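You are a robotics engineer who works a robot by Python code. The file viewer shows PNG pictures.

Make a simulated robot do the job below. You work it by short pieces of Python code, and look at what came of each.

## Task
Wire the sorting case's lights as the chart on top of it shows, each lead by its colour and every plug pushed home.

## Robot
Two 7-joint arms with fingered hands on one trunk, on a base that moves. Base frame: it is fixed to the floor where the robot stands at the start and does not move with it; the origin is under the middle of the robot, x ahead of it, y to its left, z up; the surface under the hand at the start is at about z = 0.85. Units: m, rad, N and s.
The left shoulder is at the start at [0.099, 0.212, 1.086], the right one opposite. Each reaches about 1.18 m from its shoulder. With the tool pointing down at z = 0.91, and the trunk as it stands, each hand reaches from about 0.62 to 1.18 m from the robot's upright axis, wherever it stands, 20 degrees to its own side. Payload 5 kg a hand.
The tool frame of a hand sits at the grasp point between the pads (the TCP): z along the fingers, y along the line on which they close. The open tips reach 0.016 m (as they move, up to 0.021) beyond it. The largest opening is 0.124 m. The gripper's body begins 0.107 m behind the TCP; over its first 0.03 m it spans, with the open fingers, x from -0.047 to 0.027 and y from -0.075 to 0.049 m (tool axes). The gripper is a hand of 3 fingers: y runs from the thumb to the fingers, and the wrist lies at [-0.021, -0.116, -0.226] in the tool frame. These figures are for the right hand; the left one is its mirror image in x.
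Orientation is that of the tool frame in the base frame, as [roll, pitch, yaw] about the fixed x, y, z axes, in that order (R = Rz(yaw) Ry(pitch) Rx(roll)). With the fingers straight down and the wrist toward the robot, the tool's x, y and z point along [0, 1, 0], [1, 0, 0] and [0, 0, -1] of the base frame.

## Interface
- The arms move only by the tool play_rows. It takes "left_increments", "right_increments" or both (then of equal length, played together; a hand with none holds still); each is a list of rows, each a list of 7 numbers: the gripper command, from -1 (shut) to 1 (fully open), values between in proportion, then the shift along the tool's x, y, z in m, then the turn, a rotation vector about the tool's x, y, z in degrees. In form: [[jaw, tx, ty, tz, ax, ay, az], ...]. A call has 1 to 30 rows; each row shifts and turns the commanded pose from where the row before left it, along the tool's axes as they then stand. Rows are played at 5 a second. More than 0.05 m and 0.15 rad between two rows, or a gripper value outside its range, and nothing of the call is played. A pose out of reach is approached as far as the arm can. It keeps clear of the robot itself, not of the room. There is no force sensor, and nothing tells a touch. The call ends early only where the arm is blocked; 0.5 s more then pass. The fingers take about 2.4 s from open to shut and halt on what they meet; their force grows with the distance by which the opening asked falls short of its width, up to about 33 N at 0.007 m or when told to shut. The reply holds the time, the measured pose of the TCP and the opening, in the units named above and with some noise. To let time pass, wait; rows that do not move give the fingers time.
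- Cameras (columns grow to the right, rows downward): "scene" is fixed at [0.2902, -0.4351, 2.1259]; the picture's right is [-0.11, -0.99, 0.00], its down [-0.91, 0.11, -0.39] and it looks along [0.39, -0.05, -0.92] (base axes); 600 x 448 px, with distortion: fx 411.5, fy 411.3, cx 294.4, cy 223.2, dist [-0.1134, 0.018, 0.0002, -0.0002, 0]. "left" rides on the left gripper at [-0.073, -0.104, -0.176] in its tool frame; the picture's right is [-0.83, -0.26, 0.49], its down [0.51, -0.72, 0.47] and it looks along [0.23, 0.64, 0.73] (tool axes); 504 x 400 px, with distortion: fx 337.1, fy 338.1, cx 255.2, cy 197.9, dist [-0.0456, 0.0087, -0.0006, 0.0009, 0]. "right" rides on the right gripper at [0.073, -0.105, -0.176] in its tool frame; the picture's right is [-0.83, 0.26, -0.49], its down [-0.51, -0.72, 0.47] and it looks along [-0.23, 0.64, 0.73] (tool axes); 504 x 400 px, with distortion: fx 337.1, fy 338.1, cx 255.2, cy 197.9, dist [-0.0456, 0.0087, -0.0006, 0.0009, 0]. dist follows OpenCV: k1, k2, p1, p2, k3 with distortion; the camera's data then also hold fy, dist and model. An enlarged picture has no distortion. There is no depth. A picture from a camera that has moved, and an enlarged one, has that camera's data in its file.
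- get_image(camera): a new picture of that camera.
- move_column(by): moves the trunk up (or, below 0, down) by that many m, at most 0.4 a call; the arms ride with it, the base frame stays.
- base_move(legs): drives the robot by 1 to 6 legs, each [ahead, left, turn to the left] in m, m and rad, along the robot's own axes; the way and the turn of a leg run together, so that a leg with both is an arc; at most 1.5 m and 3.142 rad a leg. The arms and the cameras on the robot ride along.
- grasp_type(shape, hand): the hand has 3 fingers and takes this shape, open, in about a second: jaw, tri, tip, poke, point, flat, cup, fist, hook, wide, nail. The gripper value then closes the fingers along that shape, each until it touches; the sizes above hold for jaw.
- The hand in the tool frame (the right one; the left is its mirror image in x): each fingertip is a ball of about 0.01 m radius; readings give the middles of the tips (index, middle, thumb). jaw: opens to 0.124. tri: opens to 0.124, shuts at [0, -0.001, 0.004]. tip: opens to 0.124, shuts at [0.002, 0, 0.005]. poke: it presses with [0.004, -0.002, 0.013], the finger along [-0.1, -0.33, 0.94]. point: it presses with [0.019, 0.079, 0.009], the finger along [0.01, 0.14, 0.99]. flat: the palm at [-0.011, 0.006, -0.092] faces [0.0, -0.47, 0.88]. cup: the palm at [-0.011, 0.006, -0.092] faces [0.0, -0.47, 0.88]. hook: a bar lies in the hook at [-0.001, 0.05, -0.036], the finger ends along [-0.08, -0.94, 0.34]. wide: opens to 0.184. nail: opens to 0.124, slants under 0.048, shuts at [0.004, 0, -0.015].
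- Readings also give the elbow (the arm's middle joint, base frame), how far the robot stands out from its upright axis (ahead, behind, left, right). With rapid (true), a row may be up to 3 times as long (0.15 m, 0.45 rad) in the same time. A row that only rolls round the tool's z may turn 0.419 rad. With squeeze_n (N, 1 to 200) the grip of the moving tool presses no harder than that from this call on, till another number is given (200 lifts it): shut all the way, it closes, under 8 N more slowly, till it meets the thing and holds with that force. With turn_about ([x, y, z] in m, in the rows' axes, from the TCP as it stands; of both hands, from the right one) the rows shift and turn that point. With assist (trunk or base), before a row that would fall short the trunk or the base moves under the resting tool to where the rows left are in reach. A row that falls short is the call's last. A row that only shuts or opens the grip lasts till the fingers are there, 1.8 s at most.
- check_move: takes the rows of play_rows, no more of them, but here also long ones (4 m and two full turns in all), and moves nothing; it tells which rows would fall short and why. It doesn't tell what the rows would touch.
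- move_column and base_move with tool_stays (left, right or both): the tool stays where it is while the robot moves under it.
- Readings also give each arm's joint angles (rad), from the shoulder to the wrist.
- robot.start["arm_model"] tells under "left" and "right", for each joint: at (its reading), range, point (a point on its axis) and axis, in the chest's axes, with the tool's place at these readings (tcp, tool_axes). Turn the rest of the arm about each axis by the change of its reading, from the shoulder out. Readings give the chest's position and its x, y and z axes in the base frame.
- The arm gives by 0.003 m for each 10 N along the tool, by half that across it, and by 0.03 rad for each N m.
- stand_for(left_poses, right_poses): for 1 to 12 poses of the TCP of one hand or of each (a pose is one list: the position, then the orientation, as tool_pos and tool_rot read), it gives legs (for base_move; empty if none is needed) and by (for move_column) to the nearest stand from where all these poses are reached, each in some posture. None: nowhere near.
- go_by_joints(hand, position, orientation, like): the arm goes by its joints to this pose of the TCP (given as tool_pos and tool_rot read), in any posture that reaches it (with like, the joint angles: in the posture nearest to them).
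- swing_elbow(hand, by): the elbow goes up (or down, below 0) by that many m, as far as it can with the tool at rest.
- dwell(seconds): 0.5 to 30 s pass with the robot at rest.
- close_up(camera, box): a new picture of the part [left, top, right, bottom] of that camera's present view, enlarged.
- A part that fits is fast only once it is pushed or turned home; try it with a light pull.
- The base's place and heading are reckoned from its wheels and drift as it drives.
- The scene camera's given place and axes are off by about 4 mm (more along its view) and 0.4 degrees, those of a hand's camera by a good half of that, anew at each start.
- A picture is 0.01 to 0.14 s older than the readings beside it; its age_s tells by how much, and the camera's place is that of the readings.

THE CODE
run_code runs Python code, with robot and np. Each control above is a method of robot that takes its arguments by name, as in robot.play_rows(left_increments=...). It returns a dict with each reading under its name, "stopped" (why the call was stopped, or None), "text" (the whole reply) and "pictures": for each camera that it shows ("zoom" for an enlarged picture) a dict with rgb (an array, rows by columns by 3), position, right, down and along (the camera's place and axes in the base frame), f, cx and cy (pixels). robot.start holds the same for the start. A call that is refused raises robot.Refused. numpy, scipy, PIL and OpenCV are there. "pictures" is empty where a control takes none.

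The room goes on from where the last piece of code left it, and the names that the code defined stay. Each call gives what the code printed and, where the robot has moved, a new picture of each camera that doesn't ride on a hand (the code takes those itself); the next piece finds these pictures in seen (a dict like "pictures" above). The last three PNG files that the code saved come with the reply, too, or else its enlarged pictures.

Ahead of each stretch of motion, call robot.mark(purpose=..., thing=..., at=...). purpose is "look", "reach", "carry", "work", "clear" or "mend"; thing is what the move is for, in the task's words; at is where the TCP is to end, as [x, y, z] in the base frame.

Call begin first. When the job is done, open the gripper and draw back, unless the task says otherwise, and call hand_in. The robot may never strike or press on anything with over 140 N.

Request:
begin()

```text
The code runs in /workdir/runs/start0.
t: 0.0
left_tool_pos: [0.7356, -0.0366, 1.2036]
left_tool_rot: [-3.14, 0.0, 1.57]
left_opening: 0.1235
left_shape: jaw
left_fingertips: [[-0.0086, 0.0707, 0.0042], [0.0155, 0.0724, 0.0055], [-0.0001, -0.0722, 0.0015]]
left_joint angles: [2.332, 0.321, -0.96, 1.693, 1.089, -2.011, 1.11]
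left_elbow: [0.5566, 0.3337, 1.167]
right_tool_pos: [0.4566, -0.6748, 1.1627]
right_tool_rot: [3.141, 0.0, 1.571]
right_opening: 0.1236
right_shape: jaw
right_fingertips: [[0.0094, 0.0713, 0.0042], [-0.0158, 0.0717, 0.0048], [0.0007, -0.0722, 0.0018]]
right_joint angles: [0.497, 1.353, 1.136, 1.827, 1.501, -1.941, 0.063]
right_elbow: [0.1047, -0.6835, 1.014]
trunk travel left (down, up): [-0.275, 0.288]
robot x, y, heading: [0.0024, 0.0028, 0.004]
stands out: [0.831, 0.297, 0.423, 0.785]
chest position: [0.0826, 0.0004, 1.0991]
chest axes: [[0.8074, 0.0, -0.59], [0.0, 1.0, 0.0], [0.59, 0.0, 0.8074]]
at 0 s; pictures: scene
```

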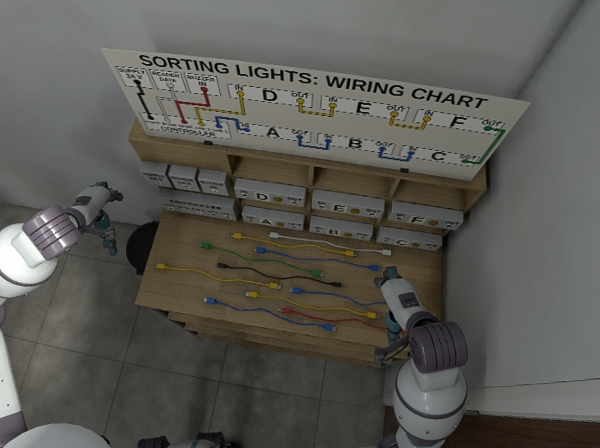

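```python
print(robot.start.keys())
print(robot.start['text'] if 'text' in robot.start else '')
print(robot.start['arm_model'])
from PIL import Image
def save(p,name):
    Image.fromarray(np.asarray(p['rgb']).astype(np.uint8)).save(name)
for i,b in enumerate([[100,40,320,200],[300,60,540,220],[120,140,320,290]]):
    r=robot.close_up(camera='scene',box=b)
    p=r['pictures']['zoom']
    print({k:v for k,v in p.items() if k!='rgb'},p['rgb'].shape)
    save(p,f'z{i}.png')
```

```text
dict_keys(['stopped', 'text', 't', 'left_tool_pos', 'left_tool_rot', 'left_opening', 'left_shape', 'left_fingertips', 'left_joint angles', 'left_elbow', 'right_tool_pos', 'right_tool_rot', 'right_opening', 'right_shape', 'right_fingertips', 'right_joint angles', 'right_elbow', 'trunk travel left (down, up)', 'robot x, y, heading', 'stands out', 'chest position', 'chest axes', 'pictures', 'arm_model'])
t: 0.0
left_tool_pos: [0.7356, -0.0366, 1.2036]
left_tool_rot: [-3.14, 0.0, 1.57]
left_opening: 0.1235
left_shape: jaw
left_fingertips: [[-0.0086, 0.0707, 0.0042], [0.0155, 0.0724, 0.0055], [-0.0001, -0.0722, 0.0015]]
left_joint angles: [2.332, 0.321, -0.96, 1.693, 1.089, -2.011, 1.11]
left_elbow: [0.5566, 0.3337, 1.167]
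right_tool_pos: [0.4566, -0.6748, 1.1627]
right_tool_rot: [3.141, 0.0, 1.571]
right_opening: 0.1236
right_shape: jaw
right_fingertips: [[0.0094, 0.0713, 0.0042], [-0.0158, 0.0717, 0.0048], [0.0007, -0.0722, 0.0018]]
right_joint angles: [0.497, 1.353, 1.136, 1.827, 1.501, -1.941, 0.063]
right_elbow: [0.1047, -0.6835, 1.014]
trunk travel left (down, up): [-0.275, 0.288]
robot x, y, heading: [0.0024, 0.0028, 0.004]
stands out: [0.831, 0.297, 0.423, 0.785]
chest position: [0.0826, 0.0004, 1.0991]
chest axes: [[0.8074, 0.0, -0.59], [0.0, 1.0, 0.0], [0.59, 0.0, 0.8074]]
{'left': {'at': [2.33089, 0.32114, -0.96063, 1.69279, 1.08856, -2.0101, 1.10933], 'range': [[-1.15192, 2.96706], [-0.40143, 2.56563], [-2.56563, 2.56563], [0.03491, 2.51327], [-2.86234, 2.86234], [-2.00713, 2.00713], [-3.00197, 3.00197]], 'point': [[0.02, 0.1279, 0.0], [0.02, 0.2117, 0.0], [0.1187, 0.257, 0.0938], [0.3415, 0.3348, 0.3341], [0.3242, 0.2282, 0.432], [0.2373, -0.0152, 0.585], [0.29, -0.0151, 0.569]], 'axis': [[0.0, -1.0, 0.0], [-0.689, 0.0, 0.7248], [-0.6877, -0.3157, -0.6538], [0.6958, -0.5437, -0.4693], [0.2895, 0.8103, -0.5096], [-0.2597, -0.4459, -0.8566], [-0.9569, -0.0004, 0.2904]], 'slides': [False, False, False, False, False, False, False], 'tcp': [0.4638, -0.0364, 0.4711], 'tool_axes': [[-0.0006, 1.0, -0.0006], [0.8078, 0.0008, 0.5895], [0.5895, -0.0002, -0.8078]]}, 'right': {'at': [0.49794, 1.35263, 1.13551, 1.82771, 1.50168, -1.94098, 0.06248], 'range': [[-1.15192, 2.96706], [-0.40143, 2.56563], [-2.56563, 2.56563], [0.03491, 2.51327], [-2.86234, 2.86234], [-2.00713, 2.00713], [-3.00197, 3.00197]], 'point': [[0.02, -0.128, 0.0], [0.02, -0.2117, 0.0], [0.0348, -0.3519, -0.0273], [0.0676, -0.6858, -0.0558], [0.0598, -0.7133, 0.0872], [0.0367, -0.6958, 0.3861], [0.0894, -0.6958, 0.3701]],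 'axis': [[0.0, -1.0, 0.0], [-0.8786, 0.0, -0.4776], [0.1034, -0.9763, -0.1901], [-0.9933, -0.0913, -0.0714], [-0.0769, 0.0583, 0.9953], [0.0179, -0.998, 0.0599], [0.9572, -0.0002, -0.2896]], 'slides': [False, False, False, False, False, False, False], 'tcp': [0.2633, -0.6745, 0.2723], 'tool_axes': [[0.0001, 1.0, -0.0001], [0.8073, -0.0001, 0.5902], [0.5902, -0.0001, -0.8073]]}}
{'position': array([ 0.2902, -0.4351,  2.1259]), 'right': array([-0.1146, -0.9934,  0.    ]), 'down': array([-0.9127,  0.1053, -0.3948]), 'along': array([ 0.3922, -0.0452, -0.9188]), 'f': 1071.0, 'cx': 531.8, 'cy': 504.4, 'age_s': 0.059} (447, 600, 3)
{'position': array([ 0.2902, -0.4351,  2.1259]), 'right': array([-0.1146, -0.9934,  0.    ]), 'down': array([-0.9127,  0.1053, -0.3948]), 'along': array([ 0.3922, -0.0452, -0.9188]), 'f': 965.1, 'cx': -13.3, 'cy': 430.8, 'age_s': 0.059} (447, 600, 3)
{'position': array([ 0.2902, -0.4351,  2.1259]), 'right': array([-0.1146, -0.9934,  0.    ]), 'down': array([-0.9127,  0.1053, -0.3948]), 'along': array([ 0.3922, -0.0452, -0.9188]), 'f': 1195.5, 'cx': 522.3, 'cy': 248.0, 'age_s': 0.059} (447, 600, 3)
at 0 s; pictures: z0.png, z1.png, z2.png
```

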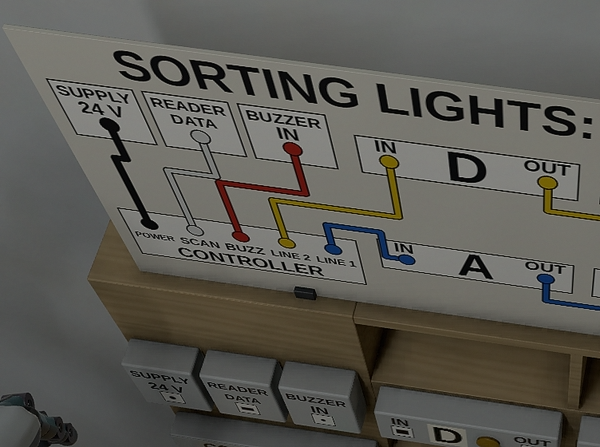

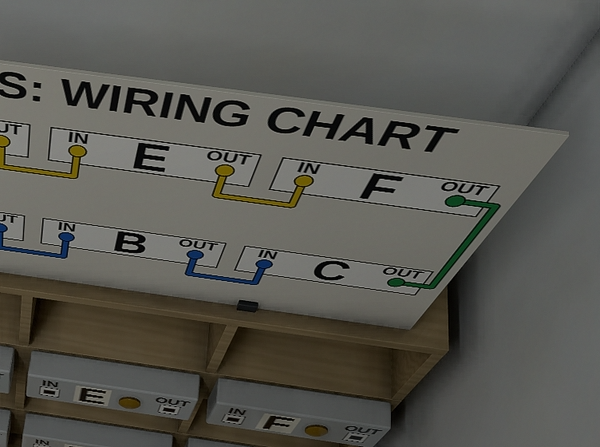

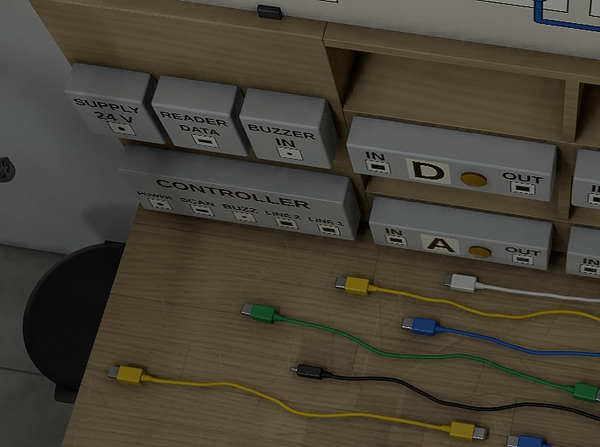

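```python
import cv2
def zoom(cam,b,name=None,scale=1.6,gain=1.5):
    r=robot.close_up(camera=cam,box=b)
    p=r['pictures']['zoom']
    if name:
        im=np.clip(np.asarray(p['rgb']).astype(float)*gain,0,255).astype(np.uint8)
        if scale!=1: im=cv2.resize(im,None,fx=scale,fy=scale,interpolation=cv2.INTER_CUBIC)
        Image.fromarray(im).save(name)
    return p
Z={}
Z[0]=zoom('scene',[140,215,300,335],'z0.png',2,1.8)
Z[1]=zoom('scene',[270,220,430,340],'z1.png',2,1.8)
Z[2]=zoom('scene',[135,150,245,232],'z2.png',2,1.8)
```

```text
at 0 s; pictures: z0.png, z1.png, z2.png
```

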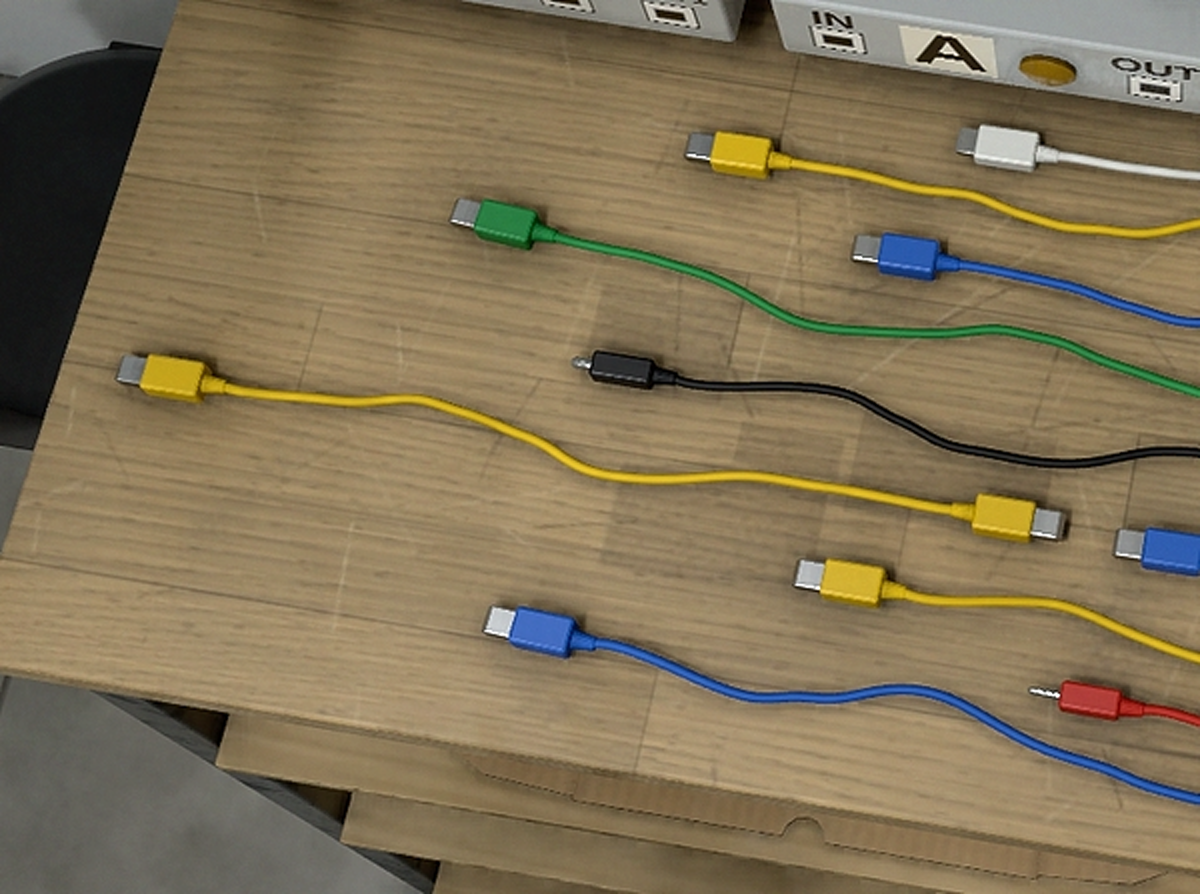

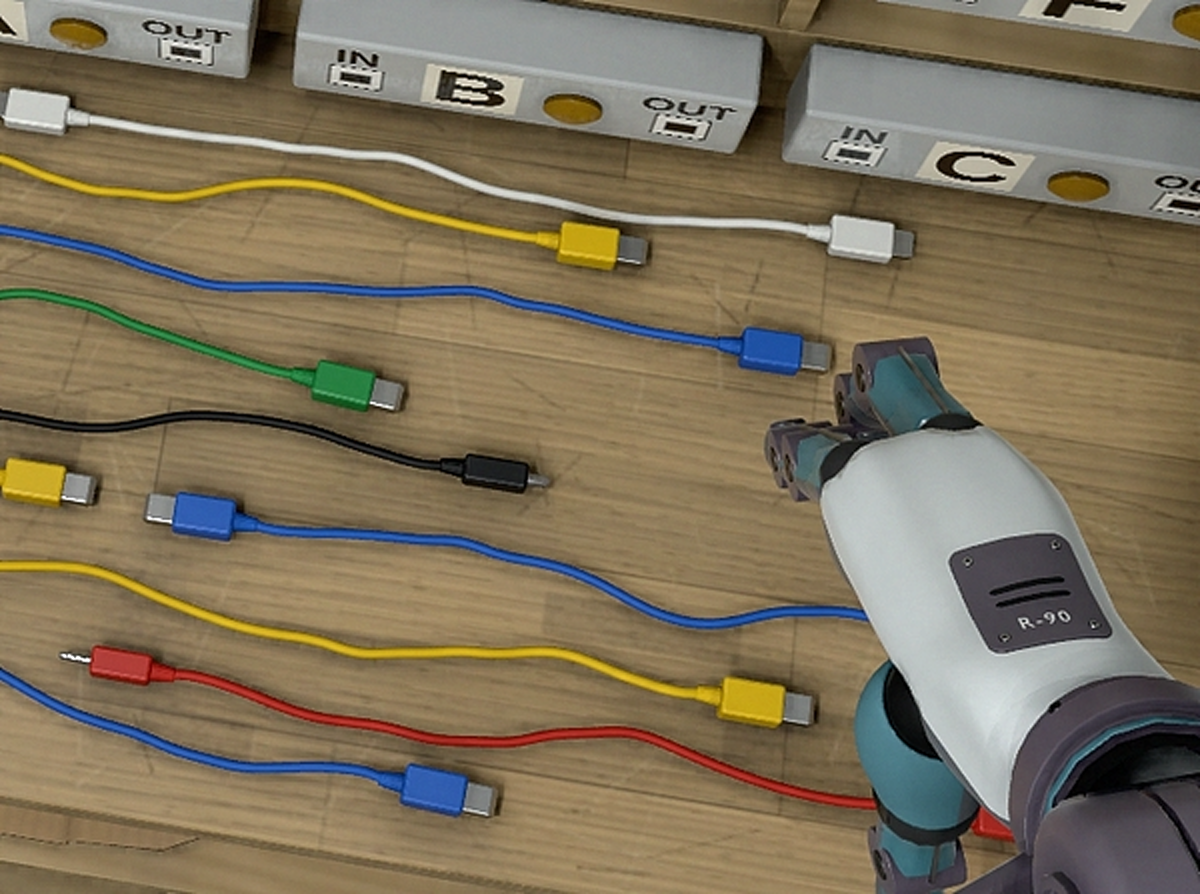

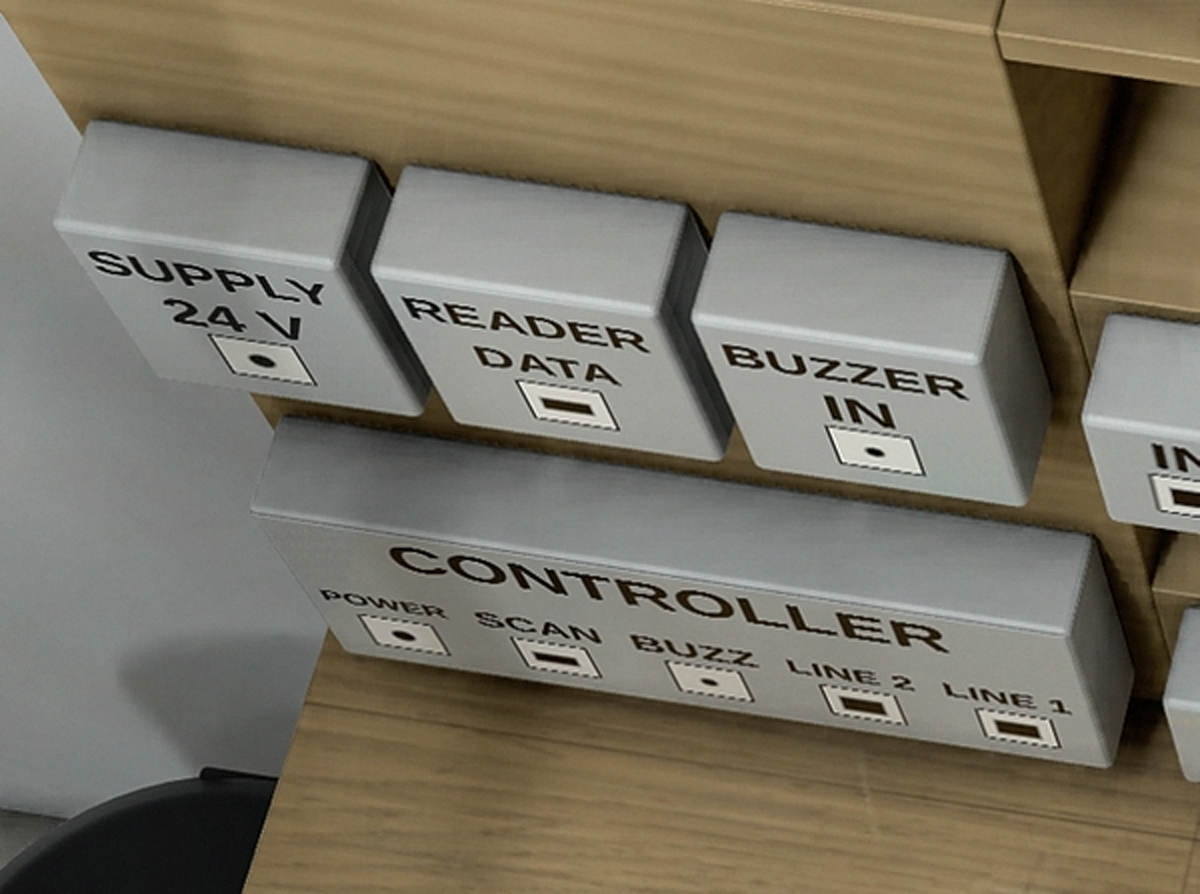

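```python
def img(cam,name=None,scale=2,gain=1.3):
    r=robot.get_image(camera=cam)
    p=r['pictures'][cam]
    if name:
        im=np.clip(np.asarray(p['rgb']).astype(float)*gain,0,255).astype(np.uint8)
        if scale!=1: im=cv2.resize(im,None,fx=scale,fy=scale,interpolation=cv2.INTER_CUBIC)
        Image.fromarray(im).save(name)
    return p
L0=img('left','l.png'); R0=img('right','r.png')
for p in (L0,R0): print({k:v for k,v in p.items() if k!='rgb'})
Z[3]=zoom('scene',[305,165,470,270],'z2.png',2,1.8)
```

```text
{'position': array([ 0.6318, -0.1093,  1.3808]), 'right': array([-0.262 , -0.8307, -0.4911]), 'down': array([-0.7225,  0.5063, -0.4708]), 'along': array([ 0.6398,  0.2315, -0.7329]), 'f': 337.1, 'cx': 255.2, 'cy': 197.9, 'fy': 338.1, 'dist': array([-0.0456,  0.0087, -0.0006,  0.0009,  0.    ]), 'model': 'radial', 'age_s': 0.037}
{'position': array([ 0.3527, -0.6027,  1.3382]), 'right': array([ 0.261 , -0.8301,  0.4928]), 'down': array([-0.721 , -0.507 , -0.4722]), 'along': array([ 0.6419, -0.2321, -0.7309]), 'f': 337.1, 'cx': 255.2, 'cy': 197.9, 'fy': 338.1, 'dist': array([-0.0456,  0.0087, -0.0006,  0.0009,  0.    ]), 'model': 'radial', 'age_s': 0.028}
at 0 s; pictures: l.png, r.png, z2.png
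```

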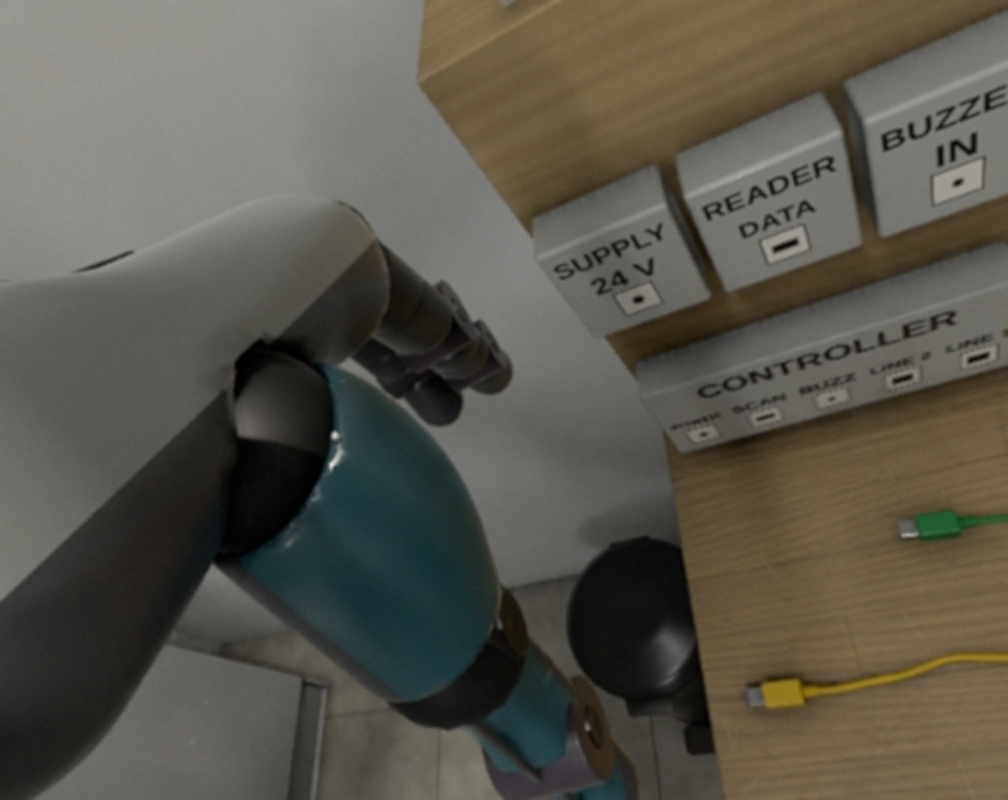

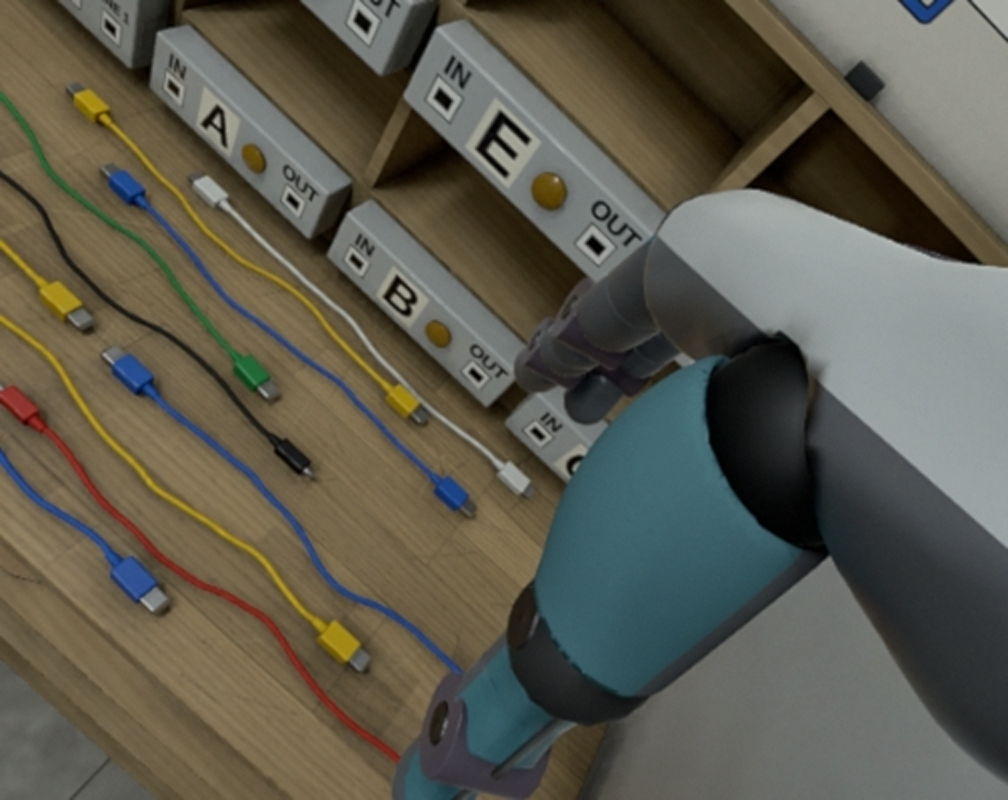

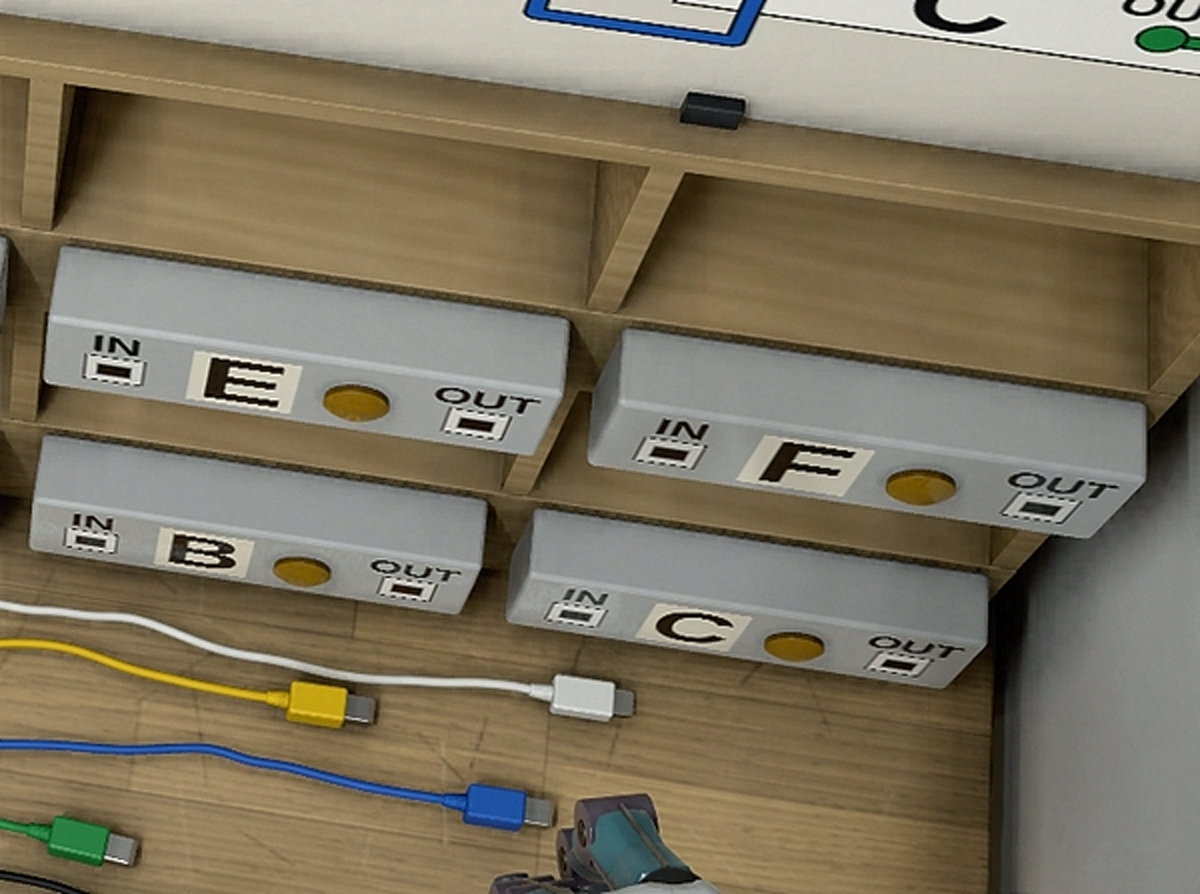

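```python
a=zoom('left',[360,60,504,240],'z0.png',2,1.6)
b=zoom('right',[30,150,150,245],'z1.png',2,1.6)
c=zoom('right',[190,20,330,140],'z2.png',2,1.6)
print(a['rgb'].shape,a['f'])
```

```text
(396, 504, 3) 723.7
at 0 s; pictures: z0.png, z1.png, z2.png
```

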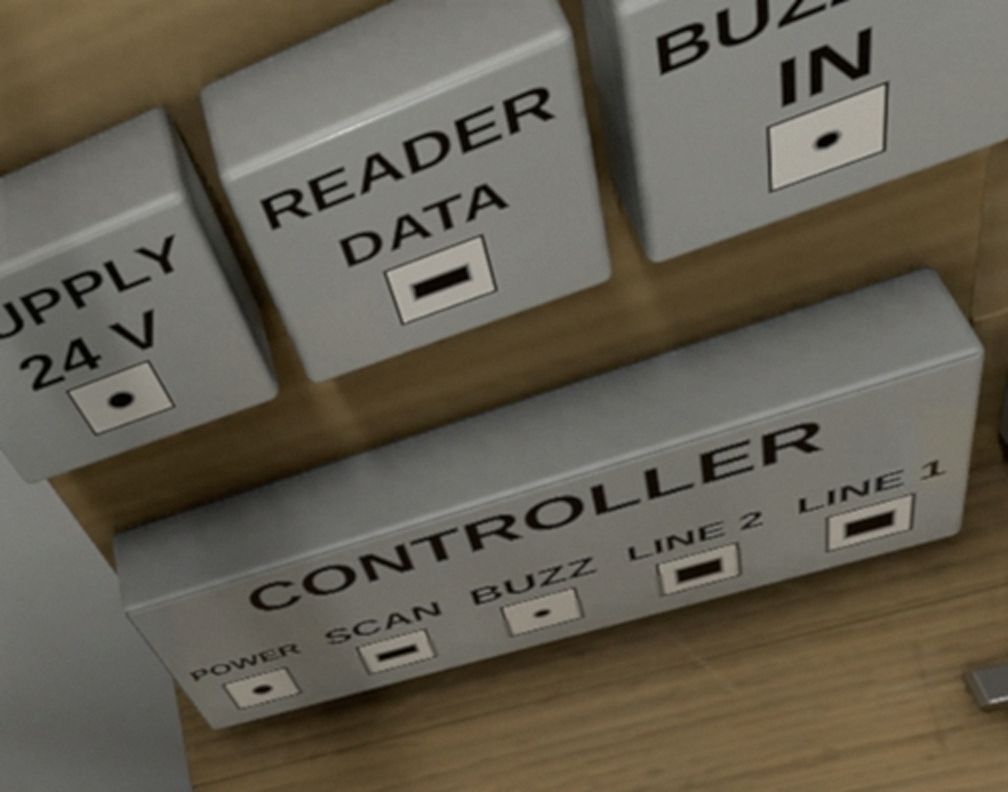

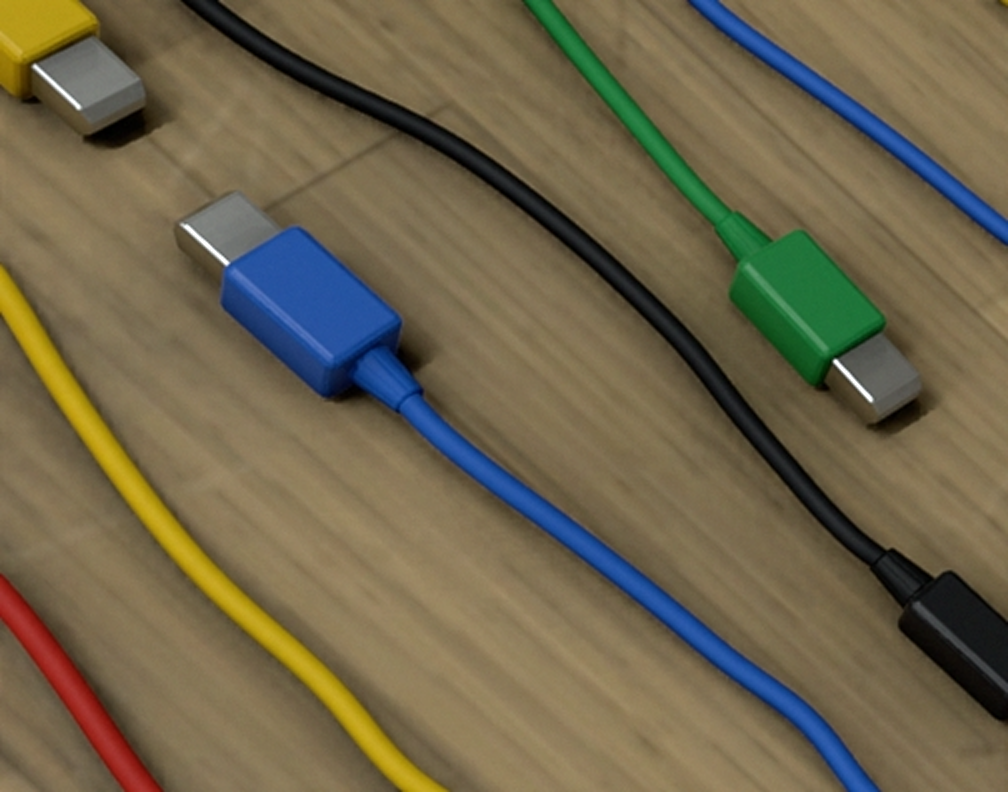

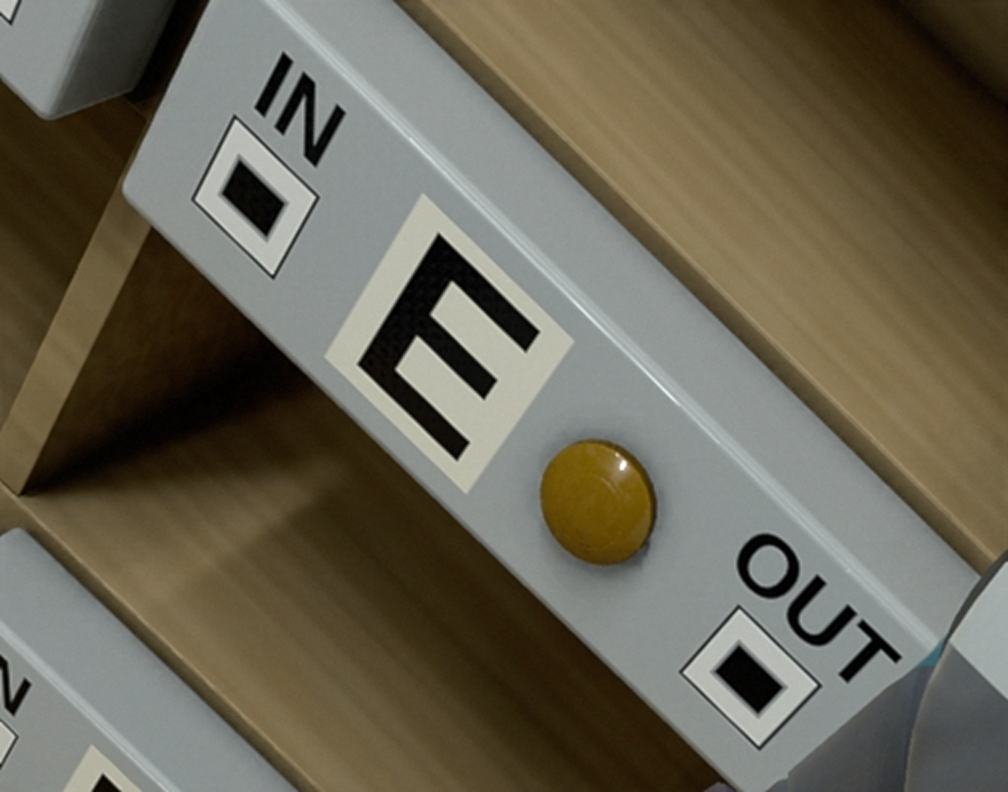

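```python
from scipy.spatial.transform import Rotation as Rot
np.set_printoptions(precision=4,suppress=True,linewidth=150)
def ray(p,u,v):
    fy=p.get('fy',p['f'])
    if 'dist' in p and p['dist'] is not None:
        K=np.array([[p['f'],0,p['cx']],[0,fy,p['cy']],[0,0,1]])
        x,y=cv2.undistortPoints(np.array([[[u,v]]],float),K,np.array(p['dist'],float))[0,0]
    else:
        x,y=(u-p['cx'])/p['f'],(v-p['cy'])/fy
    d=x*np.array(p['right'])+y*np.array(p['down'])+np.array(p['along'])
    return np.array(p['position'],float),d/np.linalg.norm(d)
def proj(p,X):
    X=np.atleast_2d(X)-np.array(p['position'])
    M=np.array([p['right'],p['down'],p['along']])
    c=X@np.linalg.inv(M)
    x,y=c[:,0]/c[:,2],c[:,1]/c[:,2]
    if 'dist' in p and p['dist'] is not None:
        k1,k2,p1,p2,k3=p['dist']; r2=x*x+y*y; s=1+k1*r2+k2*r2**2+k3*r2**3
        x,y=x*s+2*p1*x*y+p2*(r2+2*x*x), y*s+p1*(r2+2*y*y)+2*p2*x*y
    return np.squeeze(np.stack([x*p['f']+p['cx'],y*p.get('fy',p['f'])+p['cy']],1))
def tri(rays):
    A=np.zeros((3,3));bb=np.zeros(3)
    for o,d in rays:
        P=np.eye(3)-np.outer(d,d);A+=P;bb+=P@o
    X=np.linalg.solve(A,bb)
    return X,[np.linalg.norm(np.cross(X-o,d)) for o,d in rays]
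def r2(p,u,v,s=2): return ray(p,(u+.5)/s-.5,(v+.5)/s-.5)
def onz(r,z): o,d=r; return o+d*(z-o[2])/d[2]
S2=dict(SUP=(262,360),READ=(566,405),BZR=(875,452),POW=(403,635),SCAN=(556,659),BUZZ=(709,682),L2=(863,705),L1=(1018,728))
A2=dict(SUP=(121,400),READ=(441,281),BZR=(827,139),POW=(262,689),SCAN=(397,652),BUZZ=(542,613),L2=(699,570),L1=(869,523))
for k in S2: print(k,tri([r2(Z[2],*S2[k]),r2(a,*A2[k])]))
print('Ein',tri([r2(Z[3],114,370),r2(c,255,198)]))
print('Eout',tri([r2(Z[3],476,424),r2(c,750,678)]))
print('Bin',tri([r2(Z[3],91,540),r2(R0,357,260)]))
print('Bout',tri([r2(Z[3],406,589),r2(R0,476,373)]))
print('Cin',tri([r2(Z[3],578,614),r2(R0,539,433)]))
print('Ain',tri([r2(Z[0],839,40),r2(R0,175,88)]))
print('Aout',tri([r2(Z[0],1154,88),r2(R0,294,200)]))
print('L1',tri([r2(Z[2],1018,728),r2(R0,111,24),r2(a,869,523)]))
print('blue plug top',tri([r2(Z[1],203,514),r2(b,317,293)]))
print('green plug top',tri([r2(Z[1],343,383),r2(b,812,293)]))
print('green plug top L',tri([r2(Z[0],506,221),r2(L0,937,522)]))
print('yel plug top L',tri([r2(Z[0],172,376),r2(L0,782,691)]))
```

```text
SUP (array([ 0.9084, -0.1071,  1.0809]), [np.float64(0.002438814742132557), np.float64(0.0024388147421325708)])
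READ (array([ 0.8837, -0.189 ,  1.0832]), [np.float64(0.002027052564581283), np.float64(0.0020270525645811753)])
BZR (array([ 0.8608, -0.2709,  1.0824]), [np.float64(0.001402588265250548), np.float64(0.001402588265250404)])
POW (array([ 0.9067, -0.0973,  0.9116]), [np.float64(0.002014168219432053), np.float64(0.0020141682194320287)])
SCAN (array([ 0.894 , -0.1435,  0.9106]), [np.float64(0.00163013680724902), np.float64(0.0016301368072489018)])
BUZZ (array([ 0.8818, -0.1896,  0.9089]), [np.float64(0.0015369589302944534), np.float64(0.0015369589302945668)])
L2 (array([ 0.8693, -0.236 ,  0.9077]), [np.float64(0.0013934872909139883), np.float64(0.0013934872909140725)])
L1 (array([ 0.8568, -0.2827,  0.9065]), [np.float64(0.0012137145152335464), np.float64(0.0012137145152336408)])
Ein (array([ 0.7807, -0.5678,  1.0766]), [np.float64(0.0004044472506058592), np.float64(0.00040444725060591807)])
Eout (array([ 0.7407, -0.7064,  1.0767]), [np.float64(0.00019130090337209793), np.float64(0.00019130090337202322)])
Bin (array([ 0.7799, -0.5672,  0.8992]), [np.float64(0.0002739697840275288), np.float64(0.00027396978402761203)])
Bout (array([ 0.7399, -0.7048,  0.8995]), [np.float64(0.0004001600241530261), np.float64(0.0004001600241529381)])
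Cin (array([ 0.72  , -0.7796,  0.8975]), [np.float64(0.0007579198299182314), np.float64(0.0007579198299184729)])
Ain (array([ 0.8412, -0.3561,  0.8972]), [np.float64(8.126792519211978e-05), np.float64(8.126792519200876e-05)])
Aout (array([ 0.8013, -0.494 ,  0.8985]), [np.float64(0.00022068079593002917), np.float64(0.00022068079593000578)])
L1 (array([ 0.858 , -0.2832,  0.9042]), [np.float64(0.001393650314724535), np.float64(0.0005775886635608508), np.float64(0.0013370002342081957)])
blue plug top (array([ 0.6016, -0.4789,  0.864 ]), [np.float64(0.000550620601310928), np.float64(0.0005506206013111201)])
green plug top (array([ 0.6521, -0.546 ,  0.8632]), [np.float64(4.076301168157009e-05), np.float64(4.076301168141774e-05)])
green plug top L (array([ 0.7801, -0.201 ,  0.8757]), [np.float64(0.00011137451658422705), np.float64(0.00011137451658436405)])
yel plug top L (array([ 0.7235, -0.0574,  0.8825]), [np.float64(0.0015760368980364625), np.float64(0.00157603689803634)])
at 0 s; pictures: none, as the robot has not moved
```

```python
S0=img('scene','s.png',2,1.7)
Z[4]=zoom('scene',[380,200,600,448],'z1.png',2,2.0)
print(Z[4]['rgb'].shape)
```

```text
(447, 600, 3)
at 0 s; pictures: s.png, z1.png
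```

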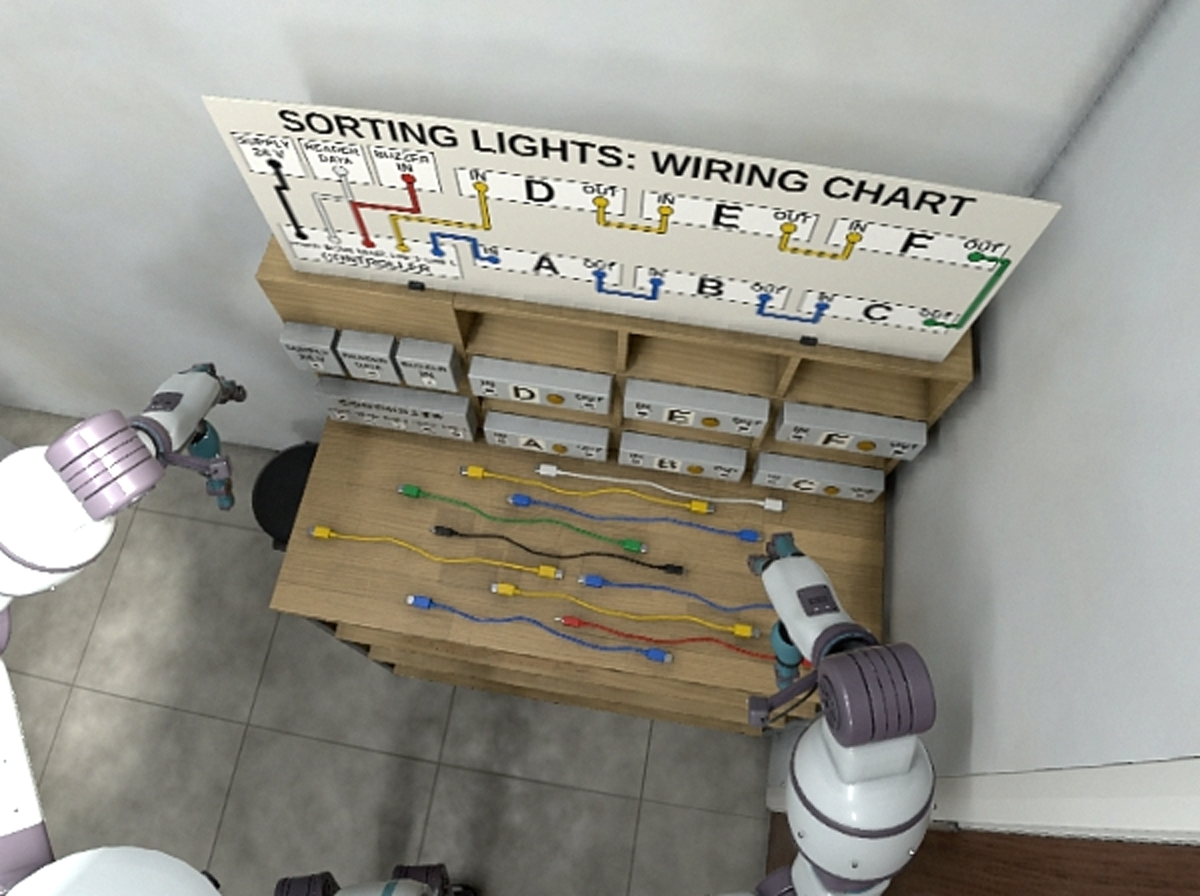

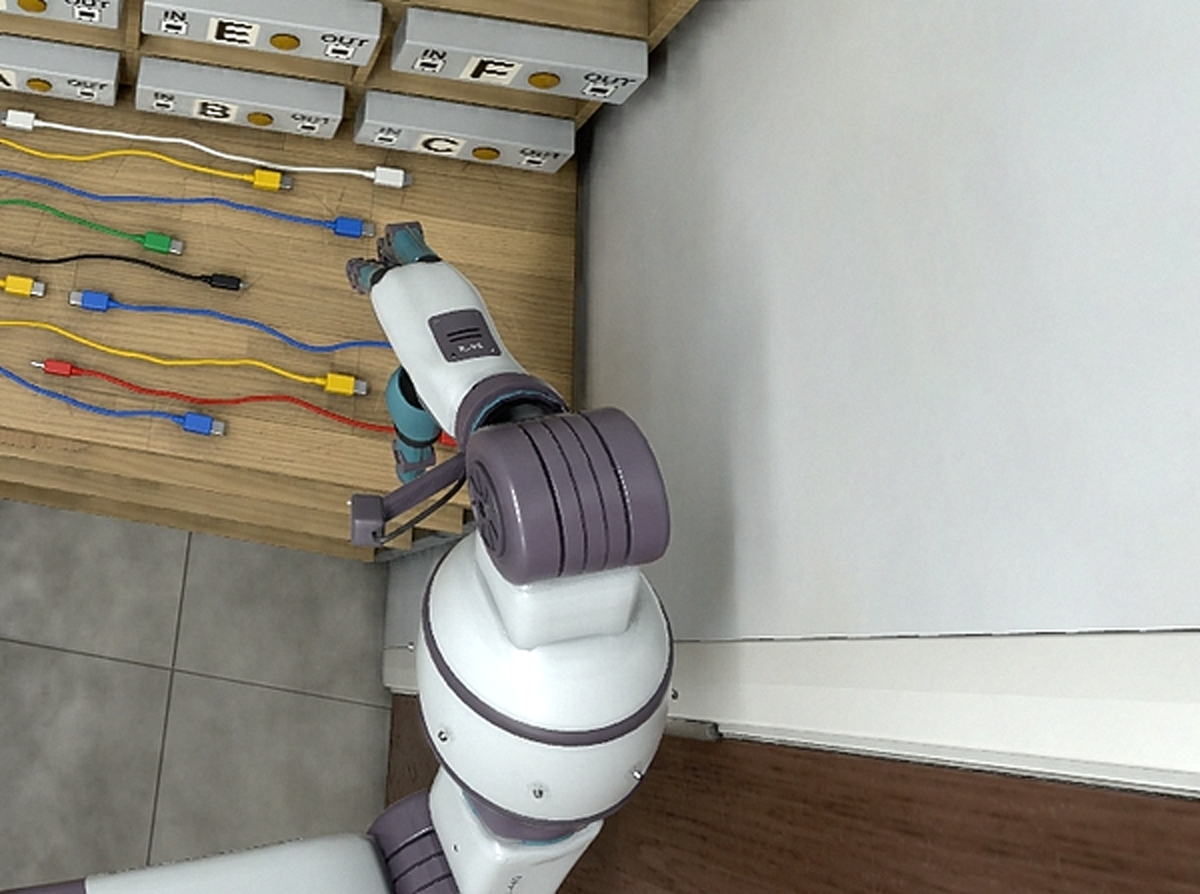

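```python
ang=np.arctan2(-(0.8412-0.72),(0.7796-0.3561))
print(np.degrees(ang))
N=np.array([np.cos(ang),np.sin(ang),0]); T=np.array([-np.sin(ang),np.cos(ang),0]); U=np.array([0,0,1.])
RC=np.array([N,T,U]).T
def C(X): return np.asarray(X)@RC
def B(c): return RC@np.asarray(c,float)
print('wall floor',[C(onz(r2(Z[4],*q),0)) for q in [(388,570),(386,650),(391,700),(386,830)]])
print('table',[C(onz(r2(S0,*q),0.85)) for q in [(271,608),(328,420),(885,500),(884,640),(740,695)]])
for k in S2: print(k,C(tri([r2(Z[2],*S2[k]),r2(a,*A2[k])])[0]))
for q in ([0.7807,-0.5678,1.0766],[0.7407,-0.7064,1.0767],[0.72,-0.7796,0.8975],[0.8412,-0.3561,0.8972]): print(C(q))
dface=0.906
def onn(r,dn): o,d=r; return o+d*(dn-o@N)/(d@N)
print('Fin',C(onn(r2(Z[3],670,453),dface)),'Fout',C(onn(r2(Z[3],1041,508),dface)),'Cout',C(onn(r2(Z[3],899,664),dface)))
pl={'y1L':(0,740,154),'wL':(0,1006,146),'gL':(0,506,221),'b1L':(0,909,254),'kL':(0,623,368),'y2L':(0,172,376),'y2R':(0,1004,516),'y3L':(0,853,581),'b3L':(0,543,630),'rL':(0,1091,698),
'y1R':(1,589,244),'wR':(1,861,238),'b1R':(1,771,349),'gR':(1,344,384),'kR':(1,497,472),'b2L':(1,204,514),'y3R':(1,752,701),'b3R':(1,435,789),'rR':(1,1010,825)}
for k,(i,u,v) in pl.items(): print(k,C(onz(r2(Z[i],u,v),0.863)))
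print('robot', C([0,0,0]), 'relbow',C([0.1047,-0.6835,1.014]),'rtcp',C([0.4566,-0.6748,1.16]),'ltcp',C([0.7356,-0.0366,1.2036]))
```

```text
-15.97040886865571
wall floor [array([ 0.5898, -0.7624,  0.    ]), array([ 0.4793, -0.7678,  0.    ]), array([ 0.4141, -0.78  ,  0.    ]), array([ 0.2483, -0.7854,  0.    ])]
table [array([0.5824, 0.2041, 0.85  ]), array([0.9159, 0.2057, 0.85  ]), array([ 0.925 , -0.7509,  0.85  ]), array([ 0.6906, -0.7569,  0.85  ]), array([ 0.5736, -0.5406,  0.85  ])]
SUP [0.9028 0.147  1.0809]
READ [0.9016 0.0614 1.0832]
BZR [ 0.9021 -0.0236  1.0824]
POW [0.8985 0.1559 0.9116]
SCAN [0.899  0.108  0.9106]
BUZZ [0.8999 0.0603 0.9089]
L2 [0.9007 0.0122 0.9077]
L1 [ 0.9015 -0.036   0.9065]
[ 0.9068 -0.3311  1.0766]
[ 0.9065 -0.4753  1.0767]
[ 0.9067 -0.5514  0.8975]
[ 0.9067 -0.1109  0.8972]
Fin [ 0.906  -0.5514  1.0775] Fout [ 0.906  -0.6956  1.0777] Cout [ 0.906  -0.6952  0.8984]
y1L [ 0.8581 -0.0718  0.863 ]
wL [ 0.8817 -0.1901  0.863 ]
gL [0.8093 0.025  0.863 ]
b1L [ 0.8235 -0.1568  0.863 ]
kL [ 0.7507 -0.0429  0.863 ]
y2L [0.7148 0.152  0.863 ]
y2R [ 0.7126 -0.2206  0.863 ]
y3L [ 0.6741 -0.1621  0.863 ]
b3L [ 0.632  -0.0363  0.863 ]
rL [ 0.6416 -0.2711  0.863 ]
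y1R [ 0.8584 -0.4443  0.863 ]
wR [ 0.8809 -0.5634  0.863 ]
b1R [ 0.8231 -0.5284  0.863 ]
gR [ 0.7768 -0.346   0.863 ]
kR [ 0.7487 -0.4167  0.863 ]
b2L [ 0.71   -0.2951  0.863 ]
y3R [ 0.6689 -0.5338  0.863 ]
b3R [ 0.6115 -0.4078  0.863 ]
rR [ 0.6357 -0.6431  0.863 ]
robot [0. 0. 0.] relbow [ 0.2887 -0.6283  1.014 ] rtcp [ 0.6246 -0.5231  1.16  ] ltcp [0.7173 0.1672 1.2036]
at 0 s; pictures: none, as the robot has not moved
```

```python
import time
def zoomat(cam,X,w,name=None,scale=2,gain=1.5,ref=None):
    p=ref if ref is not None else robot.get_image(camera=cam)['pictures'][cam]
    u,v=proj(p,X); H,W=p['rgb'].shape[:2]; h=w*H/W
    u=np.clip(u,w/2,W-w/2); v=np.clip(v,h/2,H-h/2)
    return zoom(cam,[float(u-w/2),float(v-h/2),float(u+w/2),float(v+h/2)],name,scale,gain)
p1=zoomat('right',B([0.6115,-0.4078,0.86]),60,'z0.png')
p2=zoomat('right',B([0.7487,-0.4167,0.86]),60,'z1.png')
p3=zoomat('right',B([0.8809,-0.5634,0.86]),60,'z2.png')
print(p1['f'],p1['rgb'].shape)
```

```text
2670.8 (396, 504, 3)
at 0 s; pictures: z0.png, z1.png, z2.png
```

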